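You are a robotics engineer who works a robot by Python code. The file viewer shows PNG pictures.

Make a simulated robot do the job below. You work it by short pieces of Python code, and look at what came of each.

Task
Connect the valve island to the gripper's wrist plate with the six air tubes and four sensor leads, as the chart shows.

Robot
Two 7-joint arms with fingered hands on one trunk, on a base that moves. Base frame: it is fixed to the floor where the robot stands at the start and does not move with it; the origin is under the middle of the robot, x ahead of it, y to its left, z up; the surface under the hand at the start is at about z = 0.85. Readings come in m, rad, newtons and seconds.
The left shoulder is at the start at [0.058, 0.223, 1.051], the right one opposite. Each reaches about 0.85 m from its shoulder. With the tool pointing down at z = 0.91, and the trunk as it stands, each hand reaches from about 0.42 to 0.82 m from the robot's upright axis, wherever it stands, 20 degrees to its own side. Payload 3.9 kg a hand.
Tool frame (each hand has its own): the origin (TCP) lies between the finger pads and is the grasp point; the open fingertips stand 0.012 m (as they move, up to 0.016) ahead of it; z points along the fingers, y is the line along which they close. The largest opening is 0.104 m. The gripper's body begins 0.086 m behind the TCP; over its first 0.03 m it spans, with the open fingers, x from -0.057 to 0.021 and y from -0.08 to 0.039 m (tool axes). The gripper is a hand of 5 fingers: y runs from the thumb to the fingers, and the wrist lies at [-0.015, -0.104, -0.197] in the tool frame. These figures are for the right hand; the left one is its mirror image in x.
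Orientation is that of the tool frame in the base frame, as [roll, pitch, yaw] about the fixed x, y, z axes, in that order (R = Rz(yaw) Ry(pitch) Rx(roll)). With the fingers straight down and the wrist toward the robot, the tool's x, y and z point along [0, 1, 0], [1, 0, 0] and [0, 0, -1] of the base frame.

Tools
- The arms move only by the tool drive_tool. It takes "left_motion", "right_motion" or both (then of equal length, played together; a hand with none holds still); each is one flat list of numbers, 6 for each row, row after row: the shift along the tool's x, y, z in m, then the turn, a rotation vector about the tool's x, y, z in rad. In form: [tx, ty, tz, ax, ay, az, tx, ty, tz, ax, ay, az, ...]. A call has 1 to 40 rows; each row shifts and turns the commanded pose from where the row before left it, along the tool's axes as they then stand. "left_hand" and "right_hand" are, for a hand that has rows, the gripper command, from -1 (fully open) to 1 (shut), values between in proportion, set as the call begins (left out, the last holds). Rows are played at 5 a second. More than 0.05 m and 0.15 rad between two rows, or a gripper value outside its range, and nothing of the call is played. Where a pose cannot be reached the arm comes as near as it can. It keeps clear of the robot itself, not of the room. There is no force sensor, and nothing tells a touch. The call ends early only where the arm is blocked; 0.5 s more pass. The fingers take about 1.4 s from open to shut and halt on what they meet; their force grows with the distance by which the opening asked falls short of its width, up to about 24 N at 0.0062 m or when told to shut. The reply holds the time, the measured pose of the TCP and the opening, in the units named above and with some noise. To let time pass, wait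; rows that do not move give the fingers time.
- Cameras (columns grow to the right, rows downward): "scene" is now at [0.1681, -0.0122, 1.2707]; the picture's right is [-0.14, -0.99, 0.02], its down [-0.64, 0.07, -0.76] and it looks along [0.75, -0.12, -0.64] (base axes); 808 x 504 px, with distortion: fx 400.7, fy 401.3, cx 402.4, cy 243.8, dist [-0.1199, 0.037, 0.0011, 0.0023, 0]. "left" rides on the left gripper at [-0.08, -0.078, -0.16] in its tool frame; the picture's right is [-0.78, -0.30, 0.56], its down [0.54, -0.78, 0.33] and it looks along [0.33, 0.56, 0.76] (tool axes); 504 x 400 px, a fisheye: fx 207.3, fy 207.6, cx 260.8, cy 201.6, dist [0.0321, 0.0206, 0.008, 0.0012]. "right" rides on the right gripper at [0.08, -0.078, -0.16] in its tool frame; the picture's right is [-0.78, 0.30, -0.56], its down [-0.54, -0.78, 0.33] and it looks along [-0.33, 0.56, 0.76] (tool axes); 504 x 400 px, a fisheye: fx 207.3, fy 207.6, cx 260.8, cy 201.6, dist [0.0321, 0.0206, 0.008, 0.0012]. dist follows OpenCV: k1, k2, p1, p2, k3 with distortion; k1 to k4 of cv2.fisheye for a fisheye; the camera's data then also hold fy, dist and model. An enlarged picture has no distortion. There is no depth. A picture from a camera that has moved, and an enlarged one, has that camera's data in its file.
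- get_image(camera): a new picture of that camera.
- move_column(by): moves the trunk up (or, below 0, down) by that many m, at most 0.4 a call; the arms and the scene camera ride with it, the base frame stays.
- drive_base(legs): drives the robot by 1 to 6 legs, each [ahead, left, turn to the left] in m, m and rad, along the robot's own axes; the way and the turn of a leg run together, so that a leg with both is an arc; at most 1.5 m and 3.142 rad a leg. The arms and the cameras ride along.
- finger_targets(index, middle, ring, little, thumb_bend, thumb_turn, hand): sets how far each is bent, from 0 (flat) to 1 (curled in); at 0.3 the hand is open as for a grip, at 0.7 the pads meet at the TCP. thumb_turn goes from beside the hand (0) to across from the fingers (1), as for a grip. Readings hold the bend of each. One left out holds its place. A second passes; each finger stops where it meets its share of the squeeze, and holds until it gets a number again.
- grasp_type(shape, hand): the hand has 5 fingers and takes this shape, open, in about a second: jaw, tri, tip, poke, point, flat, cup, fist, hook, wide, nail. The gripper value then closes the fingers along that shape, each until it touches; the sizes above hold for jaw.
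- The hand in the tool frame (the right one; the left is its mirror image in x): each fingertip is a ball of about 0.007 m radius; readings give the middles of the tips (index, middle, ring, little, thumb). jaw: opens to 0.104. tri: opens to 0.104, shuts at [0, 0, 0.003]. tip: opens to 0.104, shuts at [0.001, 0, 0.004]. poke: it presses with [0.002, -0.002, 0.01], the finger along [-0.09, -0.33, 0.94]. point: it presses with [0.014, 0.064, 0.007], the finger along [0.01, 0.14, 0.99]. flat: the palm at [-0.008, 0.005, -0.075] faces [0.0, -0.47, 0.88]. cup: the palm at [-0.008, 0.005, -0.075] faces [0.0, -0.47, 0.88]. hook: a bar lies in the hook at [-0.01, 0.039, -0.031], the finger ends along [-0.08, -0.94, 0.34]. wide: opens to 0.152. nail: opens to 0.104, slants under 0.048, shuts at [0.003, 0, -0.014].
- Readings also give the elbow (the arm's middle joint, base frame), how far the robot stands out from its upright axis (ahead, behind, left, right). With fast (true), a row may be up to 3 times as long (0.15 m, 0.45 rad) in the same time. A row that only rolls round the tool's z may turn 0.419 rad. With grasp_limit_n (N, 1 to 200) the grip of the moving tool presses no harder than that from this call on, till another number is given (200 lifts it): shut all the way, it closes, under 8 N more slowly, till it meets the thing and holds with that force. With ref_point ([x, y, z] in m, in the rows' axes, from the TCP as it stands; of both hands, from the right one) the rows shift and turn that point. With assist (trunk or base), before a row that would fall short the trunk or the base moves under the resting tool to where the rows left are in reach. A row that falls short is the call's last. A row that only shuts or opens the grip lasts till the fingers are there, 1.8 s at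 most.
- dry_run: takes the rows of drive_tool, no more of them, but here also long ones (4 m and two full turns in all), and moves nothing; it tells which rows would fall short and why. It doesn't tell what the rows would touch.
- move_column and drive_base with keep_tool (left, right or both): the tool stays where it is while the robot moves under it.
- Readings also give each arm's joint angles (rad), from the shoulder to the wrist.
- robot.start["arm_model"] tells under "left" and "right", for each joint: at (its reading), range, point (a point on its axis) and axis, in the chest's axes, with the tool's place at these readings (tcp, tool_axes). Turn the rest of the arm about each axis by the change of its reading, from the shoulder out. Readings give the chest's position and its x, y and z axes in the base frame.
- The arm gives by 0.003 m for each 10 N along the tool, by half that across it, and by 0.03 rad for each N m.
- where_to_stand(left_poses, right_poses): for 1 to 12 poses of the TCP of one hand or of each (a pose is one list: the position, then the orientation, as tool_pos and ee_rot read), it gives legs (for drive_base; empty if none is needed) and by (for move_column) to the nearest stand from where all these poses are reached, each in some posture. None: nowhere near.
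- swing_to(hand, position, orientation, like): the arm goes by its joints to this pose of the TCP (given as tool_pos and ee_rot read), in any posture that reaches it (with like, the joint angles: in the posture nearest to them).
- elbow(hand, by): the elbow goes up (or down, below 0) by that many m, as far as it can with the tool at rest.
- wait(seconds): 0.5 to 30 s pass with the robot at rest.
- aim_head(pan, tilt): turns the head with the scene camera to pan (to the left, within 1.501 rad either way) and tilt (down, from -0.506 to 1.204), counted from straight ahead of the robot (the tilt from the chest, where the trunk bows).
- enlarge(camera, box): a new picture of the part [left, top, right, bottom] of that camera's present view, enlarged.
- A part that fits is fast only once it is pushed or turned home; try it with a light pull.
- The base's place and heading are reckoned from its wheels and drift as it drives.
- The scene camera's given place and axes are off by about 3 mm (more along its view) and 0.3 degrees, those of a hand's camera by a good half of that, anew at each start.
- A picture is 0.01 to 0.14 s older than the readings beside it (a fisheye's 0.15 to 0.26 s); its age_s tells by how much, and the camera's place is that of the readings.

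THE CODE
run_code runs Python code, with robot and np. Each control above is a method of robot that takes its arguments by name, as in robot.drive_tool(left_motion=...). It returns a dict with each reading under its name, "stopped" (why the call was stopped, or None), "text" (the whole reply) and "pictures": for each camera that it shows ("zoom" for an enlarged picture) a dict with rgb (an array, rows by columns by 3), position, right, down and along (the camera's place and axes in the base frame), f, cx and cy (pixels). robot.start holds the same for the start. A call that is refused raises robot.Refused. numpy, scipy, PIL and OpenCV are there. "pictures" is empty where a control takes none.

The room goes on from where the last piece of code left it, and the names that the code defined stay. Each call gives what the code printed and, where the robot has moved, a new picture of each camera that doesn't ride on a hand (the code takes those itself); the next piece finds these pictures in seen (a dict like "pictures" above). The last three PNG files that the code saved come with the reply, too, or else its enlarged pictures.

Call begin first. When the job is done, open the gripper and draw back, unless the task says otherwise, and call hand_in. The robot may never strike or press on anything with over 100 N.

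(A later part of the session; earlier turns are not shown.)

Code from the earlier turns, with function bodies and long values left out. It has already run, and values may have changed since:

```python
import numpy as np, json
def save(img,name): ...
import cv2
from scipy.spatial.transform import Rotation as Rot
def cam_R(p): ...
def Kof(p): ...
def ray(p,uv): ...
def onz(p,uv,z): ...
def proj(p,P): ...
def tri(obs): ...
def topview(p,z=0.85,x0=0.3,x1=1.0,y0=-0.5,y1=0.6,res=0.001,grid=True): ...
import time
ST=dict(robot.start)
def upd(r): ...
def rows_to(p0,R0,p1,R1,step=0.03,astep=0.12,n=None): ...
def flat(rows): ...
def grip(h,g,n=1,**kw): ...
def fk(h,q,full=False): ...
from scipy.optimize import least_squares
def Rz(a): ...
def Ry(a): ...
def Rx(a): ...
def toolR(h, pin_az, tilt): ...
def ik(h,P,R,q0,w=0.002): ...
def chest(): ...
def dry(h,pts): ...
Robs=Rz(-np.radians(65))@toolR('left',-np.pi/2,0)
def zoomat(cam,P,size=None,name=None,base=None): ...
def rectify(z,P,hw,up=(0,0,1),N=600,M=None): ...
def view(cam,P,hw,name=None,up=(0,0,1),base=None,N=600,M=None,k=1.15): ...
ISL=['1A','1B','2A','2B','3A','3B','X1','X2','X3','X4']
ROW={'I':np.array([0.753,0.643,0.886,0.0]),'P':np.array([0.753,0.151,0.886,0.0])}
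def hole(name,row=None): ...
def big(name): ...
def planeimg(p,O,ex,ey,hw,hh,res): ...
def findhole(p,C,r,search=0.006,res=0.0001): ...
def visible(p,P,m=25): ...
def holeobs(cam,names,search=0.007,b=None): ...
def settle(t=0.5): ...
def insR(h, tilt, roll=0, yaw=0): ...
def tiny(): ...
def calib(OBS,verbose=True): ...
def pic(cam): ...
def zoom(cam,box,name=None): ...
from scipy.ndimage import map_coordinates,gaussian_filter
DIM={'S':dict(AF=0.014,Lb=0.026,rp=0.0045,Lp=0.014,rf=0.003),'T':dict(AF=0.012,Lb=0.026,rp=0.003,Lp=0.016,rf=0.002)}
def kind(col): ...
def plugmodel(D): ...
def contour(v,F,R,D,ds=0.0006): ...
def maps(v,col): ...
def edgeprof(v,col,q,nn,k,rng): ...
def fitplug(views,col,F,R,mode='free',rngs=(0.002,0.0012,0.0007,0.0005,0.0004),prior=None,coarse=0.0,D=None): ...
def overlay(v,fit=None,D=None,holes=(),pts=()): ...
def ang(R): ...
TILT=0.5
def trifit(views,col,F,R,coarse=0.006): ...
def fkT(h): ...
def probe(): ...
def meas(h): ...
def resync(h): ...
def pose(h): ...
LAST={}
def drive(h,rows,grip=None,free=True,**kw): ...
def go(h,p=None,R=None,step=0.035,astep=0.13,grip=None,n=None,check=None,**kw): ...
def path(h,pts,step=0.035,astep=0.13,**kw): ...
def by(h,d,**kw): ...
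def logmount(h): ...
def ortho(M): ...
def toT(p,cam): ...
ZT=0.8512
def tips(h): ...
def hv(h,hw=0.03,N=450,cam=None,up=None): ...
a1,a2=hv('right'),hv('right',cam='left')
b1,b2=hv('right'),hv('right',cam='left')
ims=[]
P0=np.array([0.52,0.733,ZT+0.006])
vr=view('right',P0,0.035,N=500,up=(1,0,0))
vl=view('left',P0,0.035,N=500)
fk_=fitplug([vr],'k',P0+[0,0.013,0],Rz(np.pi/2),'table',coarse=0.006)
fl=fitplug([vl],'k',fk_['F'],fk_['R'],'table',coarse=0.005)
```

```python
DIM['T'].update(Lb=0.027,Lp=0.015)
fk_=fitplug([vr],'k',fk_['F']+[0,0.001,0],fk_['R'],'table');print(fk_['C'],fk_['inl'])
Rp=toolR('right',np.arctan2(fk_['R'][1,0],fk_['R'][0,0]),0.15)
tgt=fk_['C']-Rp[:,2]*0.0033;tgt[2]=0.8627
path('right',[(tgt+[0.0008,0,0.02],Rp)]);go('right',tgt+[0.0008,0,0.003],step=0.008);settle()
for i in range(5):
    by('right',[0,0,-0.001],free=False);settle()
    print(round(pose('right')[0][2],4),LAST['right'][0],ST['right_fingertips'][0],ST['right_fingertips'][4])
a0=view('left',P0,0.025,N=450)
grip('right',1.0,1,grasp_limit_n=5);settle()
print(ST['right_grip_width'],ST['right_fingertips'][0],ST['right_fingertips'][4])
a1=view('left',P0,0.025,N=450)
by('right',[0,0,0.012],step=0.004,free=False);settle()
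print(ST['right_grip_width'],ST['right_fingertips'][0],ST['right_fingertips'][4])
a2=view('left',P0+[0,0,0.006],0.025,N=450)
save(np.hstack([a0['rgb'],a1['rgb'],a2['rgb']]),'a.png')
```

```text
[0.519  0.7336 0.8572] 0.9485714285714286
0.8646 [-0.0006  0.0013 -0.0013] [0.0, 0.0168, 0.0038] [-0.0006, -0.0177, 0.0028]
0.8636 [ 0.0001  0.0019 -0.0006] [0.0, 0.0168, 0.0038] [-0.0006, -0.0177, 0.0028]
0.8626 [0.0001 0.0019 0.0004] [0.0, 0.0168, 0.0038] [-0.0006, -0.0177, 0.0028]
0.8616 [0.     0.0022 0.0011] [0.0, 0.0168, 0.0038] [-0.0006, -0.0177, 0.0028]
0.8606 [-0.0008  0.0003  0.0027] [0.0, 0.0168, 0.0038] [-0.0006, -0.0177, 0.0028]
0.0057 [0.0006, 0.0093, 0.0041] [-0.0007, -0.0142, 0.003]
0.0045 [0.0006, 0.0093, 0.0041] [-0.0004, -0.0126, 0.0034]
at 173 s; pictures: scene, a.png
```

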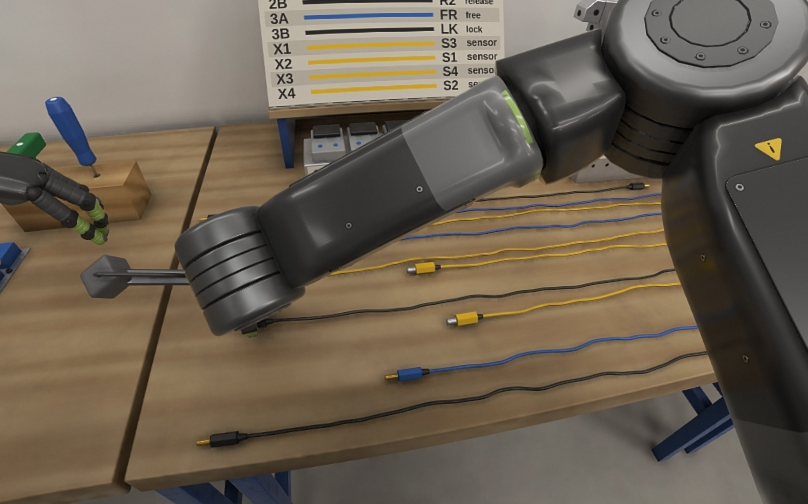

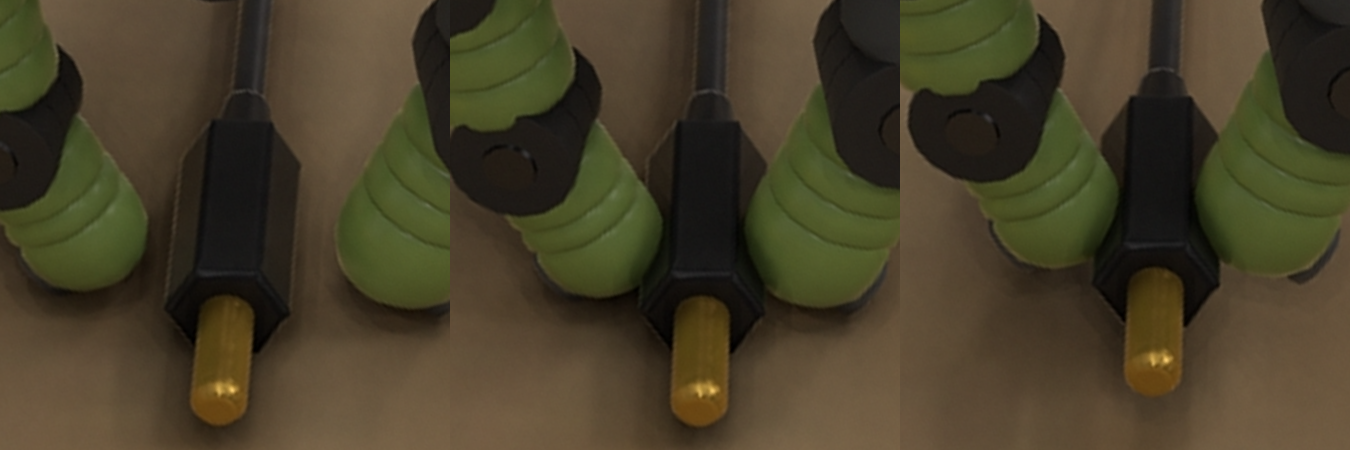

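```python
by('right',[0,0,-0.010],step=0.004,free=False);grip('right',0.55,3)
by('right',[0,0,0.03])
upd(robot.grasp_type(shape='nail',hand='right'));grip('right',0.55,4);settle()
vr=view('right',P0,0.035,N=500,up=(1,0,0))
fk_=fitplug([vr],'k',fk_['F'],fk_['R'],'table',coarse=0.004);print(fk_['C'],ang(fk_['R']),fk_['inl'],ST['right_fingertips'])
Rp=toolR('right',np.arctan2(fk_['R'][1,0],fk_['R'][0,0]),0.15)
NP=np.array([0.0022,0,-0.0145])
tgt=fk_['C']-Rp@NP;tgt[2]=ZT+0.0085-(Rp@NP)[2]
print(tgt)
path('right',[(tgt+[0.0,0,0.02],Rp)]);go('right',tgt+[0.0,0,0.003],step=0.008);settle()
for i in range(5):
    by('right',[0,0,-0.001],free=False);settle()
    print(round(pose('right')[0][2],4),LAST['right'][0],ST['right_fingertips'][0],ST['right_fingertips'][4])
a0=view('left',P0,0.025,N=450)
grip('right',1.0,1,grasp_limit_n=5);settle()
print(ST['right_grip_width'],ST['right_fingertips'][0],ST['right_fingertips'][4])
a1=view('left',P0,0.025,N=450)
by('right',[0,0,0.012],step=0.004,free=False);settle()
print(ST['right_grip_width'],ST['right_fingertips'][0],ST['right_fingertips'][4])
a2=view('left',P0+[0,0,0.006],0.025,N=450)
save(np.hstack([a0['rgb'],a1['rgb'],a2['rgb']]),'a.png')
```

```text
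[0.5165 0.7323 0.8572] [92.6  0.   0.1] 0.7134502923976608 [[0.0032, 0.019, -0.0138], [-0.0095, -0.0042, -0.0475], [-0.0249, -0.0068, -0.056], [-0.0359, -0.0077, -0.0619], [0.0027, -0.0199, -0.0157]]
[0.5165 0.7323 0.845 ]
0.8469 [0.0006 0.0023 0.0005] [0.0032, 0.019, -0.0138] [0.0027, -0.0199, -0.0157]
0.8459 [-0.0005  0.0013  0.0009] [0.0032, 0.019, -0.0138] [0.0027, -0.0199, -0.0157]
0.8449 [-0.0005  0.0006  0.0002] [0.0032, 0.019, -0.0138] [0.0027, -0.0199, -0.0157]
0.8439 [-0.0021  0.001   0.0003] [0.0032, 0.019, -0.0138] [0.0027, -0.0199, -0.0157]
0.8429 [-0.0013  0.0003 -0.    ] [0.0032, 0.019, -0.0138] [0.0027, -0.0199, -0.0157]
0.0084 [0.0031, 0.0099, -0.0134] [0.0027, -0.0139, -0.0151]
0.0083 [0.0031, 0.0099, -0.0134] [0.0027, -0.0139, -0.0151]
at 191 s; pictures: scene, a.png
```

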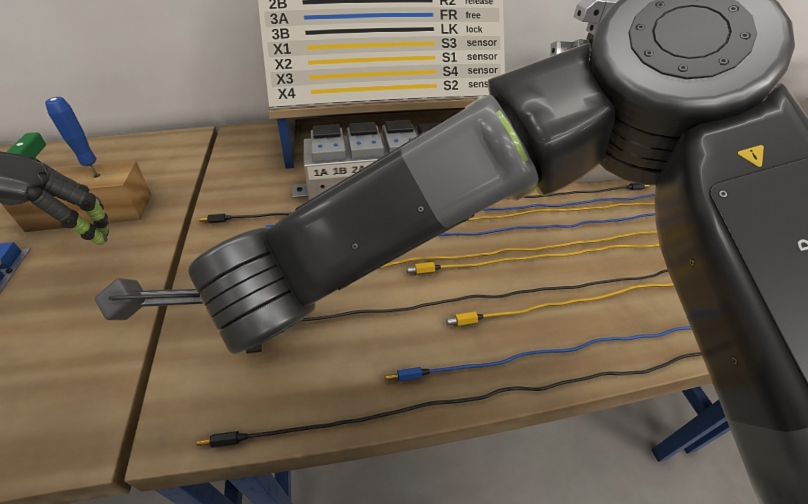

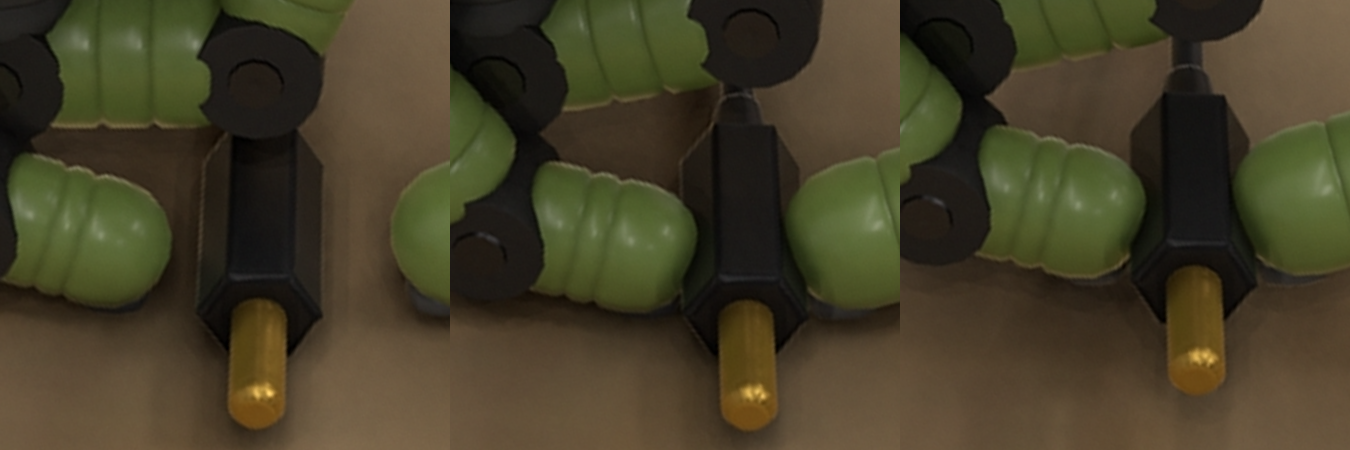

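```python
def gp(h): 
    P,R=pose(h);return P+R@(NP*[1 if h=='right' else -1,1,1])
ims=[]
for F_ in(10,16,24):
    grip('right',1.0,2,grasp_limit_n=F_);settle(1.0)
    print(F_,ST['right_grip_width'],ST['right_fingertips'][0],ST['right_fingertips'][4])
    if ST['right_grip_width']<0.003: break
ims.append(view('left',gp('right'),0.025,N=450)['rgb'])
if ST['right_grip_width']>0.003:
    P,R=pose('right');go('right',P+[0,-0.02,0.04],Rx(0.45)@R,step=0.01);settle(1)
    print(ST['right_grip_width'],ST['right_fingertips'][0],ST['right_fingertips'][4])
    ims.append(view('left',gp('right'),0.025,N=450)['rgb']);ims.append(view('right',gp('right'),0.035,N=450,up=(1,0,0))['rgb'])
save(np.hstack(ims),'a.png')
```

```text
10 0.0072 [0.006, 0.0101, -0.0142] [0.003, -0.013, -0.0162]
16 0.0049 [0.0041, 0.0098, -0.0131] [0.0027, -0.0117, -0.0144]
24 0.0046 [0.0041, 0.0098, -0.0131] [0.0027, -0.0117, -0.0144]
0.0046 [0.0041, 0.0098, -0.0131] [0.0027, -0.0117, -0.0144]
at 199 s; pictures: scene, a.png
```

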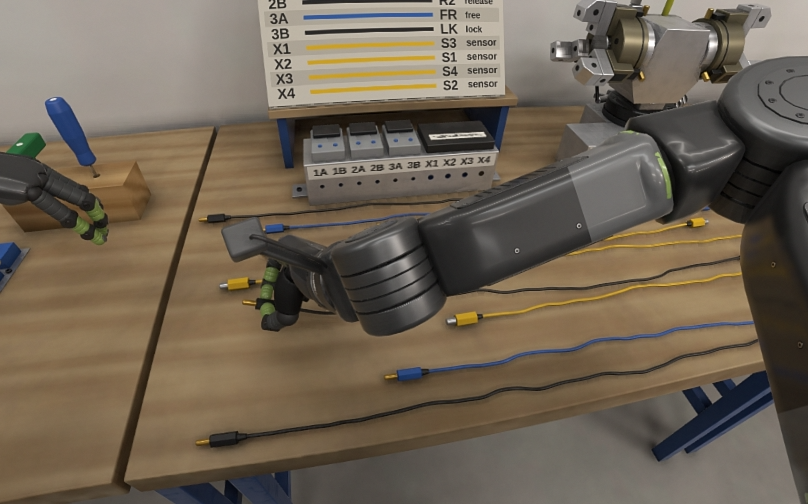

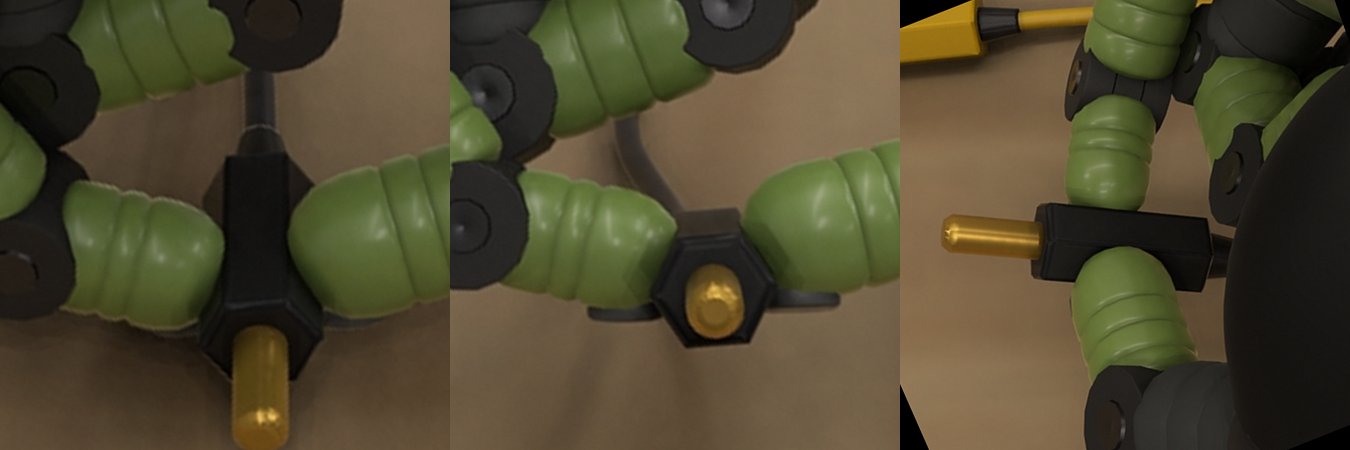

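```python
def edgescore(views,col,F,R):
    tot=0;n=0
    for v in views:
        X,q,nn,k,_=contour(v,F,R,DIM[kind(col)]);s,E=edgeprof(v,col,q,nn,k,2)
        tot+=np.clip(E.max(1),0,0.2).sum();n+=len(q)
    return tot/n/0.2
def search1(v,col,C,R,rng=0.005,angs=np.arange(-0.24,0.241,0.04)):
    # in-picture search: shift and turn about the line of sight
    D=DIM[kind(col)];c0=np.array([-D['Lb']/2,0,0]);F=C-R@c0
    X,q,nn,k,_=contour(v,F,R,D,0.0008);a=C-v['position'];sc=v['f']/np.linalg.norm(a);a/=np.linalg.norm(a)
    best=(-1,);g=np.arange(-rng,rng+1e-9,0.0003);S=np.array([[i,j] for i in g for j in g])
    for an in angs:
        Ra=Rot.from_rotvec(a*an).as_matrix();R2=Ra@R;F2=C-R2@c0;q2=proj(v,F2+X@R2.T)
        n2=nn@np.array([[np.cos(an),np.sin(an)],[-np.sin(an),np.cos(an)]])
        s,E=edgeprof(v,col,q2,n2,k,int(rng*1.5*sc)+3);E=gaussian_filter(np.clip(E,0,0.2),(0,1.5))*np.where(k==1,1.5,1)[:,None]
        ii=np.clip(np.round(S@n2.T*sc-s[0]).astype(int),0,len(s)-1);tot=E[np.arange(len(q))[None],ii].sum(1);j=np.argmax(tot)
        if tot[j]>best[0]: best=(tot[j],F2+S[j,0]*v['right']+S[j,1]*v['down'],R2)
    return best[1],best[2]
def combine(views,fits,col):
    # axis from the planes seen by each camera, centre by triangulation
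    N=[]
    for v,f in zip(views,fits):
        n=np.cross(f['C']-v['position'],f['R'][:,0]);N.append(n/np.linalg.norm(n))
    a0=np.mean([f['R'][:,0] for f in fits],0);a0/=np.linalg.norm(a0)
    A=np.array(N);M=A.T@A+1e-3*(np.eye(3)-np.outer(a0,a0));a=np.linalg.eigh(M)[1][:,0];a*=np.sign(a@a0)
    R=fits[0]['R'];R=Rot.align_vectors([a],[R[:,0]])[0].as_matrix()@R
    X,e=tri([(v,proj(v,f['F'])[0]) for v,f in zip(views,fits)])
    return X,R,[np.linalg.norm(ee)/v['f']*np.linalg.norm(X-v['position']) for ee,v in zip(e,views)]
def fit1(v,col,C,R,rng=0.005,angs=np.arange(-0.24,0.241,0.04)):
    F,R2=search1(v,col,C,R,rng,angs);return fitplug([v],col,F,R2,rngs=(0.0008,0.0005,0.0004))
t0=time.time()
P,R=pose('right');Rpl=R@toolR('right',0,0.15).T;C=gp('right')+R[:,2]*0.004
vr=view('right',C+Rpl[:,0]*0.006,0.03,N=500,up=(1,0,0));vs=view('scene',C+Rpl[:,0]*0.006,0.03,N=500);vl=view('left',C+Rpl[:,0]*0.006,0.03,N=500)
fs=[fit1(v,'k',C,Rpl) for v in(vr,vs,vl)]
print(time.time()-t0,[round(f['inl'],2) for f in fs])
X,Ra,e=combine([vr,vl],[fs[0],fs[2]],'k');print(X,e,ang(Ra),ang(Rpl),R.T@(X-Ra[:,0]*0.0135-P))
save(np.hstack([overlay(v,f) for v,f in zip((vr,vs,vl),fs)]),'a.png')
go('right',[0.519,0.7335,0.865],toolR('right',np.pi/2,0.15),step=0.01);go('right',[0.519,0.7335,0.8465],step=0.006,free=False)
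grip('right',0.55,3);by('right',[0,0,0.04],step=0.015)
```

```text
5.870055437088013 [0.72, 0.61, 0.78]
[0.5122 0.7199 0.9089] [np.float64(0.0013099903250353916), np.float64(0.0013109599186785289)] [93.4 26.   3.4] [92.8 25.7 -1.2] [ 0.0005 -0.003  -0.0095]
at 204 s; pictures: scene, a.png
```

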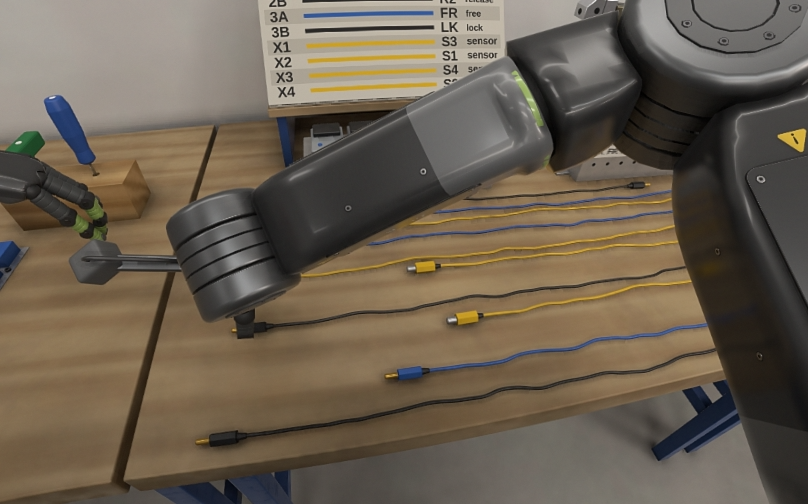

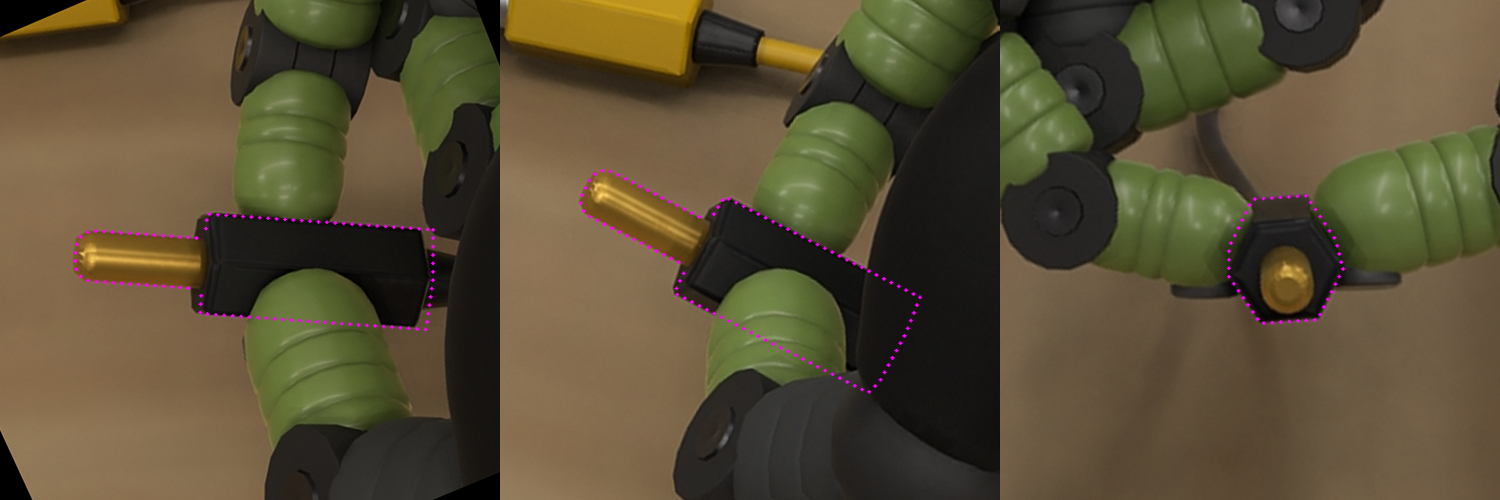

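```python
def sg(h): return 1 if h=='right' else -1
def NPh(h): return np.array([0.0028*sg(h),0,-0.0145])
def gp(h):
    P,R=pose(h);return P+R@NPh(h)
def gogp(h,X,R,**kw): return go(h,np.array(X)-R@NPh(h),R,**kw)
def axial(col): return 0.007 if col=='y' else 0.006
def rollR(h,az,tilt,roll):
    d=np.array([np.cos(az),np.sin(az),0]);return Rot.from_rotvec(d*roll*sg(h)).as_matrix()@toolR(h,az,tilt)
def ontable(h,col,xy,az,coarse=0.006,N=450,cam=None):
    C=np.array([xy[0],xy[1],ZT+axial(col)]);R=Rz(az)
    v=view(cam or h,C+R[:,0]*0.005,0.036,N=N,up=(1,0,0))
    f=fitplug([v],col,C+R[:,0]*0.0135,R,'table',coarse=coarse);f['az']=np.arctan2(f['R'][1,0],f['R'][0,0])
    return v,f
PK={}
def hover(h,col,xy,az,tilt=0.35,roll=0.06,w=0.021,hz=0.035):
    R=rollR(h,az,tilt,roll);d=np.array([np.cos(az),np.sin(az),0]);X=np.array([xy[0],xy[1],ZT+0.009])
    g=1-w/0.052
    p0=gp(h);top=max(p0[2],ZT+0.07)
    P0_,R0_=pose(h)
    path(h,[(P0_+[0,0,top-p0[2]],R0_),(np.r_[(X-d*0.015)[:2],top]-R@NPh(h),R),(X-d*0.015+[0,0,hz]-R@NPh(h),R)],grip=g);settle()
    v,f=ontable(h,col,xy,az);PK[h]=dict(col=col,f=f,tilt=tilt,roll=roll,g=g)
    print('hover',f['C'],ang(f['R']),round(f['inl'],2),'w',ST[h+'_grip_width'])
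    return v,f
def descend(h,back=0.0025,dz=0.0,side=0.0):
    K=PK[h];f=K['f'];col=K['col']
    for stage in(0.012,0):
        R=rollR(h,f['az'],K['tilt'],K['roll']);t=np.array(ST[h+'_fingertips']);mid=(t[0,1]+t[4,1])/2
        X=f['C']-f['R'][:,0]*back+R[:,1]*(side-0.5*mid);X[2]=ZT+axial(col)+0.002+dz
        gogp(h,X+[0,0,stage],R,step=0.012 if stage else 0.004,free=stage>0);settle()
        v,f2=ontable(h,col,f['C'],f['az'],0.003)
        if f2['inl']>0.55: f=f2
    K['f']=f;print('down',f2['C'],ang(f2['R']),round(f2['inl'],2),LAST[h][0],ST[h+'_fingertips'][0],ST[h+'_fingertips'][4])
    return v,f2
def pinch(h,Fs=(5,12,24),lift=0.012):
    grip(h,1.0,1,grasp_limit_n=Fs[0]);settle();o=[ST[h+'_grip_width']]
    by(h,[0,0,lift],step=0.004,free=False);o.append(ST[h+'_grip_width'])
    for F_ in Fs[1:]:
        if o[-1]<0.003: break
        grip(h,1.0,2,grasp_limit_n=F_);settle(0.7);o.append(ST[h+'_grip_width'])
    print('pinch',o,ST[h+'_fingertips'][0],ST[h+'_fingertips'][4]);return o[-1]>0.003
v,f=hover('right','y',(0.676,0.545),np.pi/2)
go('left',[0.60,0.84,0.93],Robs)
v2,f2=descend('right')
vl=view('left',f['C'],0.04,N=450)
save(np.hstack([overlay(v,f),overlay(v2,f2),vl['rgb']]),'a.png')
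```

```text
hover [0.6757 0.5467 0.8582] [92.2  0.  -0.2] 0.98 w 0.0207
down [0.6745 0.5463 0.8582] [91.2  0.1  0.2] 0.92 [0.0008 0.0002 0.0005] [0.0036, 0.018, -0.0143] [0.002, -0.0184, -0.0154]
at 212 s; pictures: scene, a.png
```

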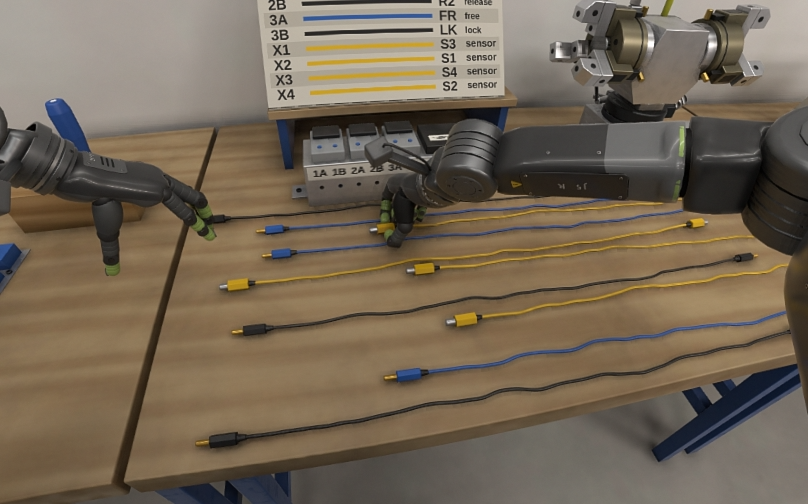

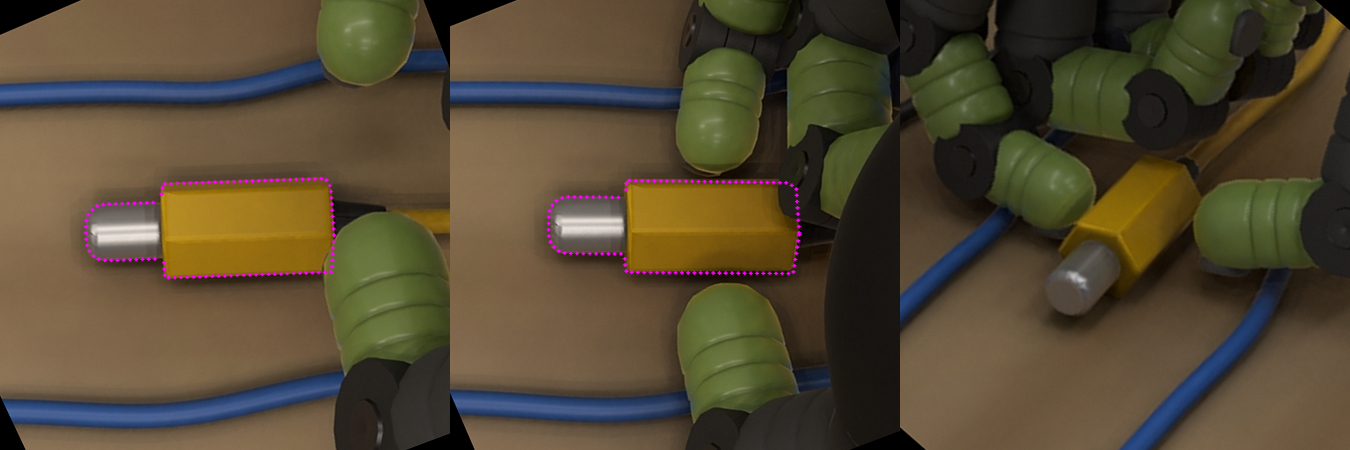

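```python
ok=pinch('right')
INH={}
def inhand(h,cams,N=450,guess=None,rng=0.005):
    K=PK[h];P,R=pose(h);col=K['col']
    if guess is None:
        Rt=rollR(h,0,K['tilt'],K['roll']).T;Ct=NPh(h)+Rt@np.array([0.0025,0,-0.004])
    else: Ct,Rt=guess
    C=P+R@Ct;Rp=R@Rt
    vs=[view(c,C+Rp[:,0]*0.006,0.03,N=N,up=R[:,1] if c==h else (0,0,1)) for c in cams]
    fs=[fit1(v,col,C,Rp,rng) for v in vs]
    if len(vs)>1:
        X,Ra,e=combine(vs,fs,col);print('resid',np.round(e,4))
    else: X,Ra=fs[0]['F'],fs[0]['R']
    # keep the holding hand's own line of sight
    v=vs[0];d=fs[0]['F']-v['position'];d/=np.linalg.norm(d);X=v['position']+d*((X-v['position'])@d)
    INH[h]=(R.T@(X-Ra[:,0]*0.0135-P),R.T@Ra)
    print('in hand',INH[h][0],'turn vs nominal',ang(rollR(h,0,K['tilt'],K['roll'])@INH[h][1]),[round(f['inl'],2) for f in fs])
    return np.hstack([overlay(v,f) for v,f in zip(vs,fs)])
if ok:
    by('right',[0,0,0.025],step=0.01);settle()
    save(inhand('right',['right','left']),'a.png')
```

```text
pinch [0.0111, 0.0105, 0.0086, 0.0086] [0.004, 0.0112, -0.0132] [0.0026, -0.0132, -0.0151]
resid [0.0003 0.0003]
in hand [ 0.0039 -0.0017 -0.0096] turn vs nominal [-0.5  6.4  3.2] [0.79, 0.67]
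at 220 s; pictures: scene, a.png
```

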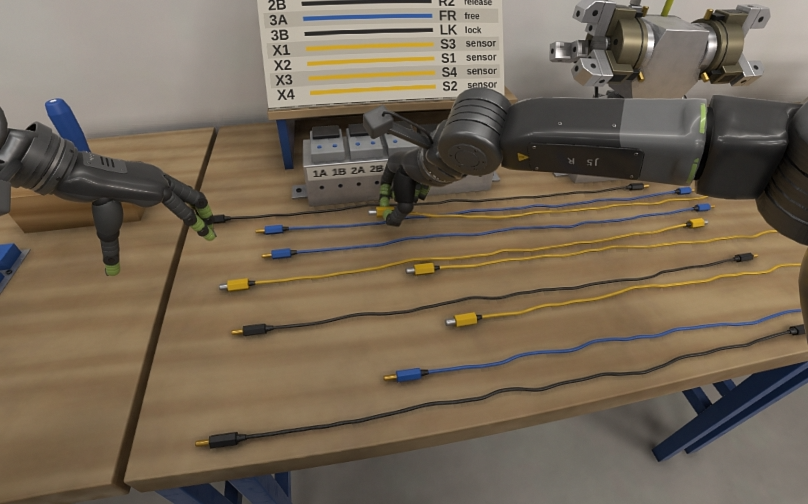

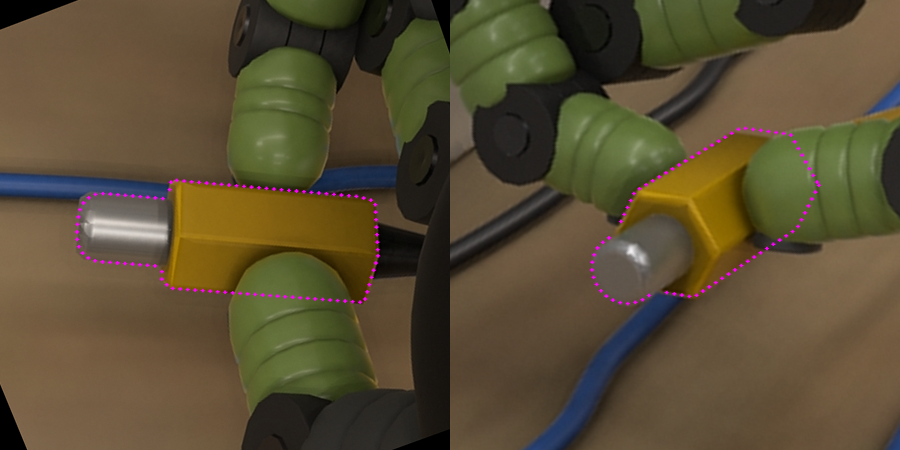

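```python
def axisT(name): 
    r=ROW['I' if name in ISL else 'P'];return Rz(r[3])
def plugpose(h):
    P,R=pose(h);C,Rt=INH[h];Rp=R@Rt;D=DIM[kind(PK[h]['col'])];Cw=P+R@C
    return dict(C=Cw,R=Rp,F=Cw+Rp[:,0]*D['Lb']/2,tip=Cw+Rp[:,0]*(D['Lb']/2+D['Lp']),col=PK[h]['col'])
def toolfor(h,tip,A,roll):
    # tool pose that puts the pin's tip at tip, along A[:,0]; roll = lean of the hand about the pin
    C,Rt=INH[h];D=DIM[kind(PK[h]['col'])];a=Rt[:,0]
    up=-np.array([0,0,1.]);up=up-a*(up@a);up/=np.linalg.norm(up)
    B=np.c_[a,np.cross(up,a),up]
    R=A@Rx(sg(h)*roll)@B.T
    return np.array(tip)-R@(C+a*(D['Lb']/2+D['Lp'])),R
ROLL=-0.35
A=axisT('X4');H=hole('X4')
P1,R1=toolfor('right',H-A[:,0]*0.07+[0,0.04,0.04],Rz(0.7),0)
P2,R2=toolfor('right',H-A[:,0]*0.04,A,ROLL)
P3,R3=toolfor('right',H+A[:,0]*0.015,A,ROLL)
print(dry('right',[(P1,R1),(P2,R2),(P3,R3)]))
path('right',[(P1,R1),(P2,R2)],step=0.025,astep=0.1);settle()
print(ST['right_joint angles'],ST['right_grip_width'])
Ro=Rz(-np.radians(60))@toolR('left',-np.pi/2,0)
go('left',[0.62,0.66,0.91],Ro);settle()
L=pic('left');Rr=pic('right')
save(np.hstack([L['rgb'],Rr['rgb']]),'a.png')
pp=plugpose('right')
save(np.hstack([overlay(view(c,H-A[:,0]*0.035,0.06,N=450,up=(1,0,0) if c=='right' else (0,0,1)),pp,holes=[(H,0.005)]) for c in('right','left','scene')]),'b.png')
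```

```text
every row is in reach
right fingertips at the last pose, as now bent (base frame): [[0.825, 0.044, 0.896], [0.815, 0.076, 0.93], [0.799, 0.086, 0.932], [0.788, 0.093, 0.934], [0.833, 0.066, 0.889]]
[2.051, 0.307, -2.227, 1.319, -1.915, 1.789, -0.623] 0.0085
at 227 s; pictures: scene, a.png, b.png
```

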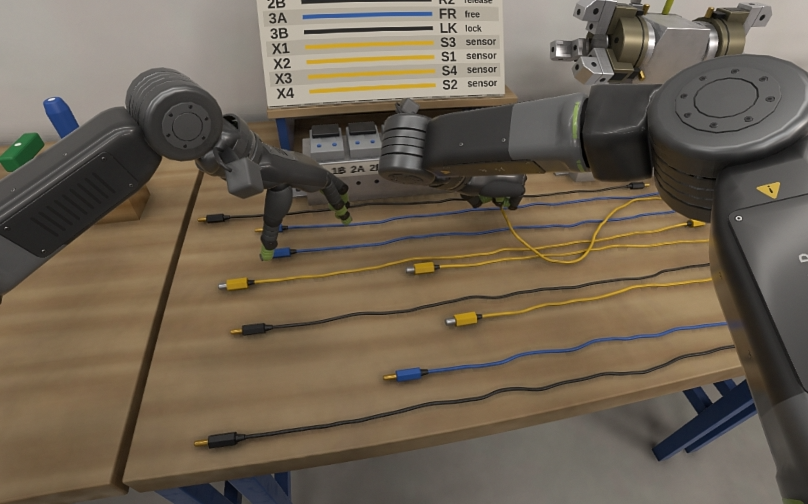

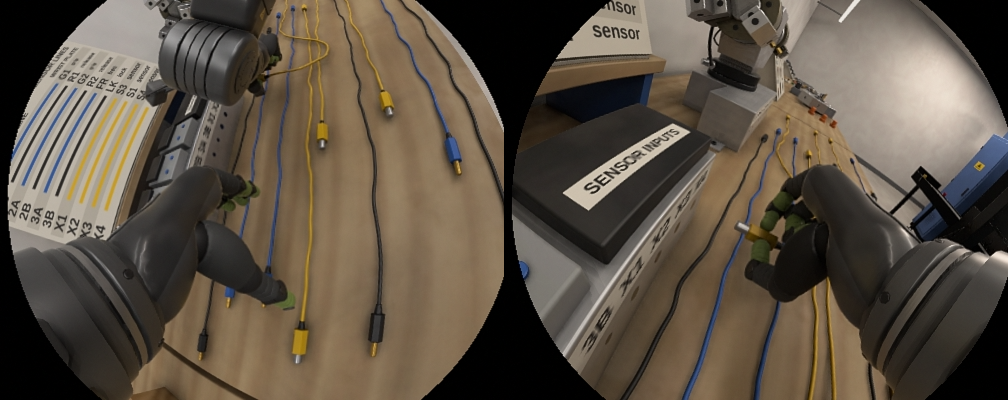

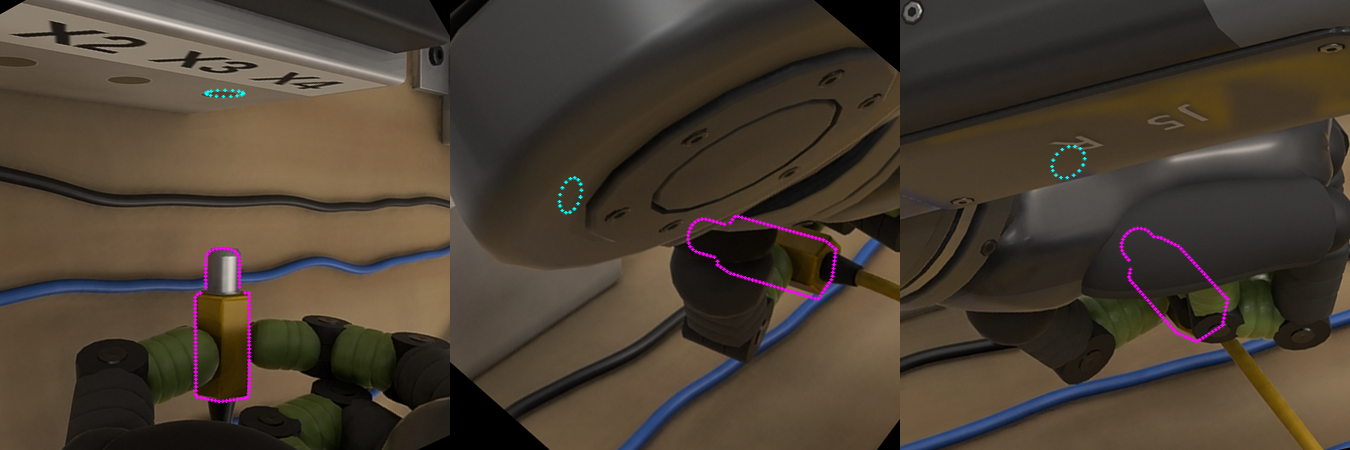

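```python
def findhole2(p,nm,search=0.005):
    # like findhole, but tolerant of grazing views: finds the hole in the picture itself
    C=hole(nm);r=0.0049 if big(nm) else 0.0035
    a=C-p['position'];D=np.linalg.norm(a);hw=search+r+0.003
    v=rectify(p,C,hw,N=int(2*hw/0.0001)//2*2);sc=v['f']/D
    th=np.linspace(0,2*np.pi,60,endpoint=False);ring=np.c_[0*th,np.cos(th),np.sin(th)]*r
    q=proj(v,C+ring);t=np.roll(q,-1,0)-np.roll(q,1,0);wt=np.linalg.norm(t,axis=1);nn=np.c_[t[:,1],-t[:,0]]/wt[:,None]
    if (nn*(q-q.mean(0))).sum()<0: nn=-nn
    g=np.log(gaussian_filter(v['rgb'].astype(np.float32).mean(2),1.2)+8);N=g.shape[0]
    def ker(off):
        K=np.zeros((N,N),np.float32)
        for s_,sign in((off,1),(-off,-1)):
            for a_,w in zip(q+nn*s_,wt/wt.sum()): K[int(round(a_[1])),int(round(a_[0]))]+=sign*w
        return K
    m=int(search*sc);K=ker(4)[m:-m,m:-m];S=cv2.matchTemplate(g,K,cv2.TM_CCORR)
    S[:]=np.where(cv2.matchTemplate((v['rgb'].max(2)==0).astype(np.float32),np.abs(K),cv2.TM_CCORR)>0.01,-1,S)
    j=np.unravel_index(np.argmax(S),S.shape);off=np.array([j[1]-m,j[0]-m],float)
    for it in range(2):
        s=np.arange(-5,5.01,0.25);pr=lambda o: map_coordinates(g,[q[:,1,None]+off[1]+nn[:,1,None]*(s+o),q[:,0,None]+off[0]+nn[:,0,None]*(s+o)],order=1,mode='nearest')
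        E=pr(1.5)-pr(-1.5);e=s[np.argmax(E,1)]
        sol=least_squares(lambda x:nn@x[:2]+x[2]-e,[0,0,0],loss='cauchy',f_scale=0.7);off=off+sol.x[:2]
    st=E.max(1);good=np.mean((np.abs(sol.fun)<1.3)&(st>0.04))
    d=ray(v,proj(v,C)[0]+off)[0]
    im=v['rgb'].copy()
    for a_ in (q+off)[::3]: cv2.circle(im,(int(a_[0]),int(a_[1])),1,(255,0,0),-1)
    return dict(name=nm,d=d,good=float(good),con=float(S.max()),im=im,grow=sol.x[2]/sc)
def register(cam,names,search=0.005,prior=0.002,verbose=True,b=None):
    # shift of the camera that makes the holes fall on their places
    b=b or pic(cam);fs=[]
    for nm in names:
        if not visible(b,hole(nm),10): continue
        z=zoomat(cam,hole(nm),136 if cam=='scene' else 56,None,b);f=findhole2(z,nm,search)
        f['ok']=f['good']>0.6 and f['con']>0.10 and abs(f['grow'])<0.0004;fs.append(f)
    G=[f for f in fs if f['ok']];o=b['position']
    def res(x): 
        out=[x/prior]
        for f in G:
            X=hole(f['name'])-(o+x);out.append((X-f['d']*(f['d']@X))/0.00012)
        return np.concatenate(out)
    x=least_squares(res,np.zeros(3),loss='soft_l1',f_scale=2,x_scale=1e-3).x if G else np.zeros(3)
    if verbose: print('reg',cam,np.round(x*1000,1),[(f['name'],round(f['good'],2),round(f['con'],2)) for f in fs],'rms mm',round(float(np.sqrt((res(x)[3:]**2).sum()/max(1,len(G))))*0.12,2))
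    return x,fs
def shifted(v,x): 
    v=dict(v);v['position']=v['position']+x;return v
PM,RM=toolfor('right',H+[-0.045,0.025,0.025],Rz(0.7),0)
go('right',PM,RM,step=0.025,astep=0.1);settle()
xr,fr=register('right',['2B','3B','X1','X2','X3','X4']);xl,fl=register('left',['2B','3B','X1','X2','X3','X4'])
save(np.vstack([np.hstack([cv2.resize(f['im'],(150,150)) for f in (ff+ff)[:6]]) for ff in(fr,fl)]),'a.png')
def measure(h,offs,N=450,rng=0.004):
    P,R=pose(h);pp=plugpose(h);col=pp['col'];cams=list(offs)
    vs=[shifted(view(c,pp['C']+pp['R'][:,0]*0.006,0.03,N=N,up=R[:,1] if c==h else (0,0,1)),offs[c]-offs[h]) for c in cams]
    fs=[fit1(v,col,pp['C'],pp['R'],rng,np.arange(-0.12,0.121,0.04)) for v in vs]
    X,Ra,e=combine(vs,fs,col);f=fitplug(vs,col,X,Ra,rngs=(0.0007,0.0005,0.0004))
    old=INH[h];INH[h]=(R.T@(f['C']-P),R.T@f['R'])
    print('resid',np.round(e,4),'in hand',INH[h][0],'was',old[0],'turn',ang(rollR(h,0,PK[h]['tilt'],PK[h]['roll'])@INH[h][1]),[round(g['inl'],2) for g in fs+[f]])
    return np.hstack([overlay(v,f) for v in vs])
save(measure('right',{'right':xr,'left':xl}),'b.png')
```

```text
reg right [ 0.1 -1.9  2.5] [('2B', 1.0, 0.73), ('3B', 0.98, 0.86), ('X1', 0.98, 0.82), ('X2', 0.98, 0.84), ('X3', 1.0, 0.69), ('X4', 1.0, 0.63)] rms mm 0.05
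reg left [ 1.2 -0.7 -0.9] [('2B', 0.18, 0.13), ('3B', 1.0, 1.29), ('X1', 1.0, 1.22), ('X2', 1.0, 1.28), ('X3', 1.0, 1.02), ('X4', 0.98, 1.04)] rms mm 0.18
resid [0.0001 0.0001] in hand [ 0.0033 -0.0008 -0.0076] was [ 0.0039 -0.0017 -0.0096] turn [-2.2  7.3  3.8] [0.86, 0.6, 0.71]
at 230 s; pictures: scene, a.png, b.png
```

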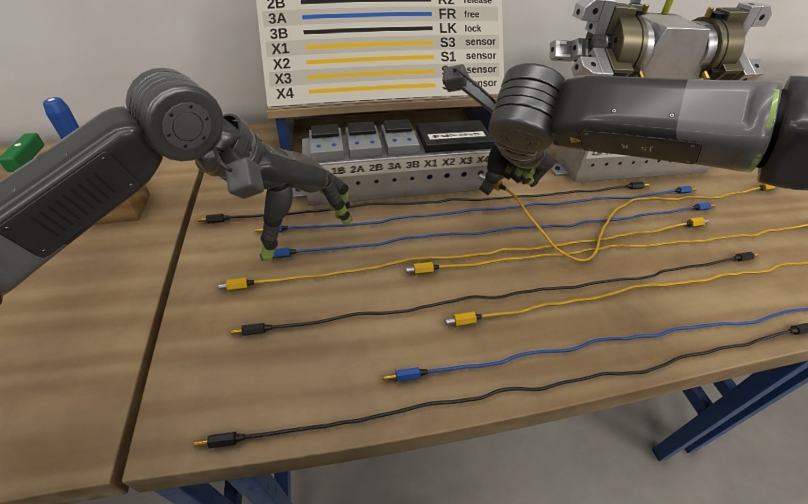

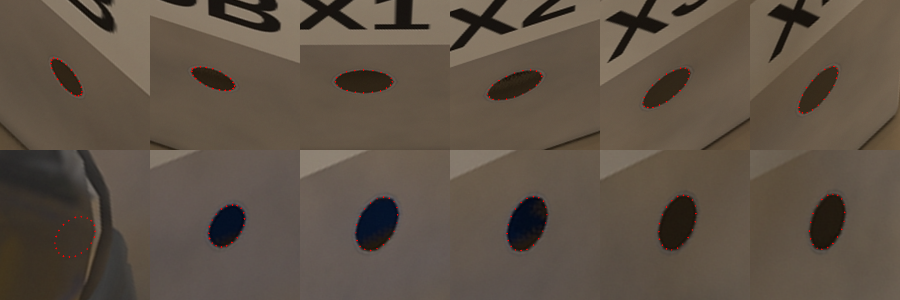

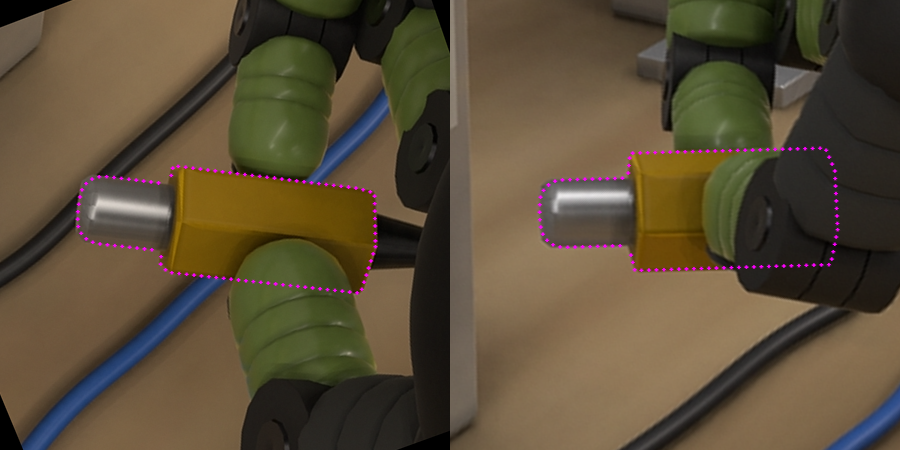

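```python
OFF={'right':xr.copy()}
def tipto(h,nm,depth,roll=None,lat=(0,0),**kw):
    A=axisT(nm);P,R=toolfor(h,hole(nm)+A@np.array([depth,lat[0],lat[1]]),A,ROLL if roll is None else roll)
    return go(h,P-OFF[h],R,**kw)
def recheck(h,N=450,rng=0.002):
    # own camera only: has the plug moved in the grip?
    P,R=pose(h);pp=plugpose(h);v=view(h,pp['C']+pp['R'][:,0]*0.008,0.032,N=N,up=(1,0,0))
    f=fit1(v,pp['col'],pp['C'],pp['R'],rng,np.arange(-0.08,0.081,0.04))
    a=pp['C']-v['position'];a/=np.linalg.norm(a)
    dt=ray(v,proj(v,f['tip'])[0])[0];dtip=dt*((pp['tip']-v['position'])@a)/(dt@a)+v['position']-pp['tip']
    n=np.cross(f['C']-v['position'],f['R'][:,0]);n/=np.linalg.norm(n);dang=-n*(n@pp['R'][:,0])
    print('recheck tip mm',np.round(dtip*1000,1),'axis deg',np.round(np.degrees(dang),1),round(f['inl'],2),'w',ST[h+'_grip_width'])
    return v,f,dtip,dang
tipto('right','X4',-0.04,step=0.025,astep=0.1);settle()
xr,fr=register('right',['3B','X1','X2','X3','X4']);OFF['right']=xr.copy()
v,f,dt_,da_=recheck('right')
tipto('right','X4',-0.02,step=0.008);settle()
x2,fr2=register('right',['3B','X1','X2','X3','X4'])
v2=view('right',H-A[:,0]*0.02,0.04,N=450,up=(1,0,0))
save(np.hstack([overlay(v,f),overlay(v2,plugpose('right'),holes=[(H-OFF['right'],0.005)])]),'a.png')
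save(np.hstack([cv2.resize(f['im'],(150,150)) for f in fr+fr2]),'b.png')
```

```text
reg right [-1.5 -3.2 -2.7] [('3B', 0.3, 0.51), ('X1', 0.33, 0.56), ('X2', 0.28, 0.48), ('X3', 1.0, 0.37), ('X4', 0.63, 0.8)] rms mm 3.03
recheck tip mm [-0.1  0.6 -0.6] axis deg [-0.   0.1 -0.1] 0.81 w 0.0087
reg right [-2.2  8.2 13.5] [('3B', 0.67, 0.36), ('X1', 0.45, 0.35), ('X2', 0.63, 0.17), ('X3', 0.7, 0.19), ('X4', 0.63, 0.22)] rms mm 2.69
at 234 s; pictures: scene, a.png, b.png
```

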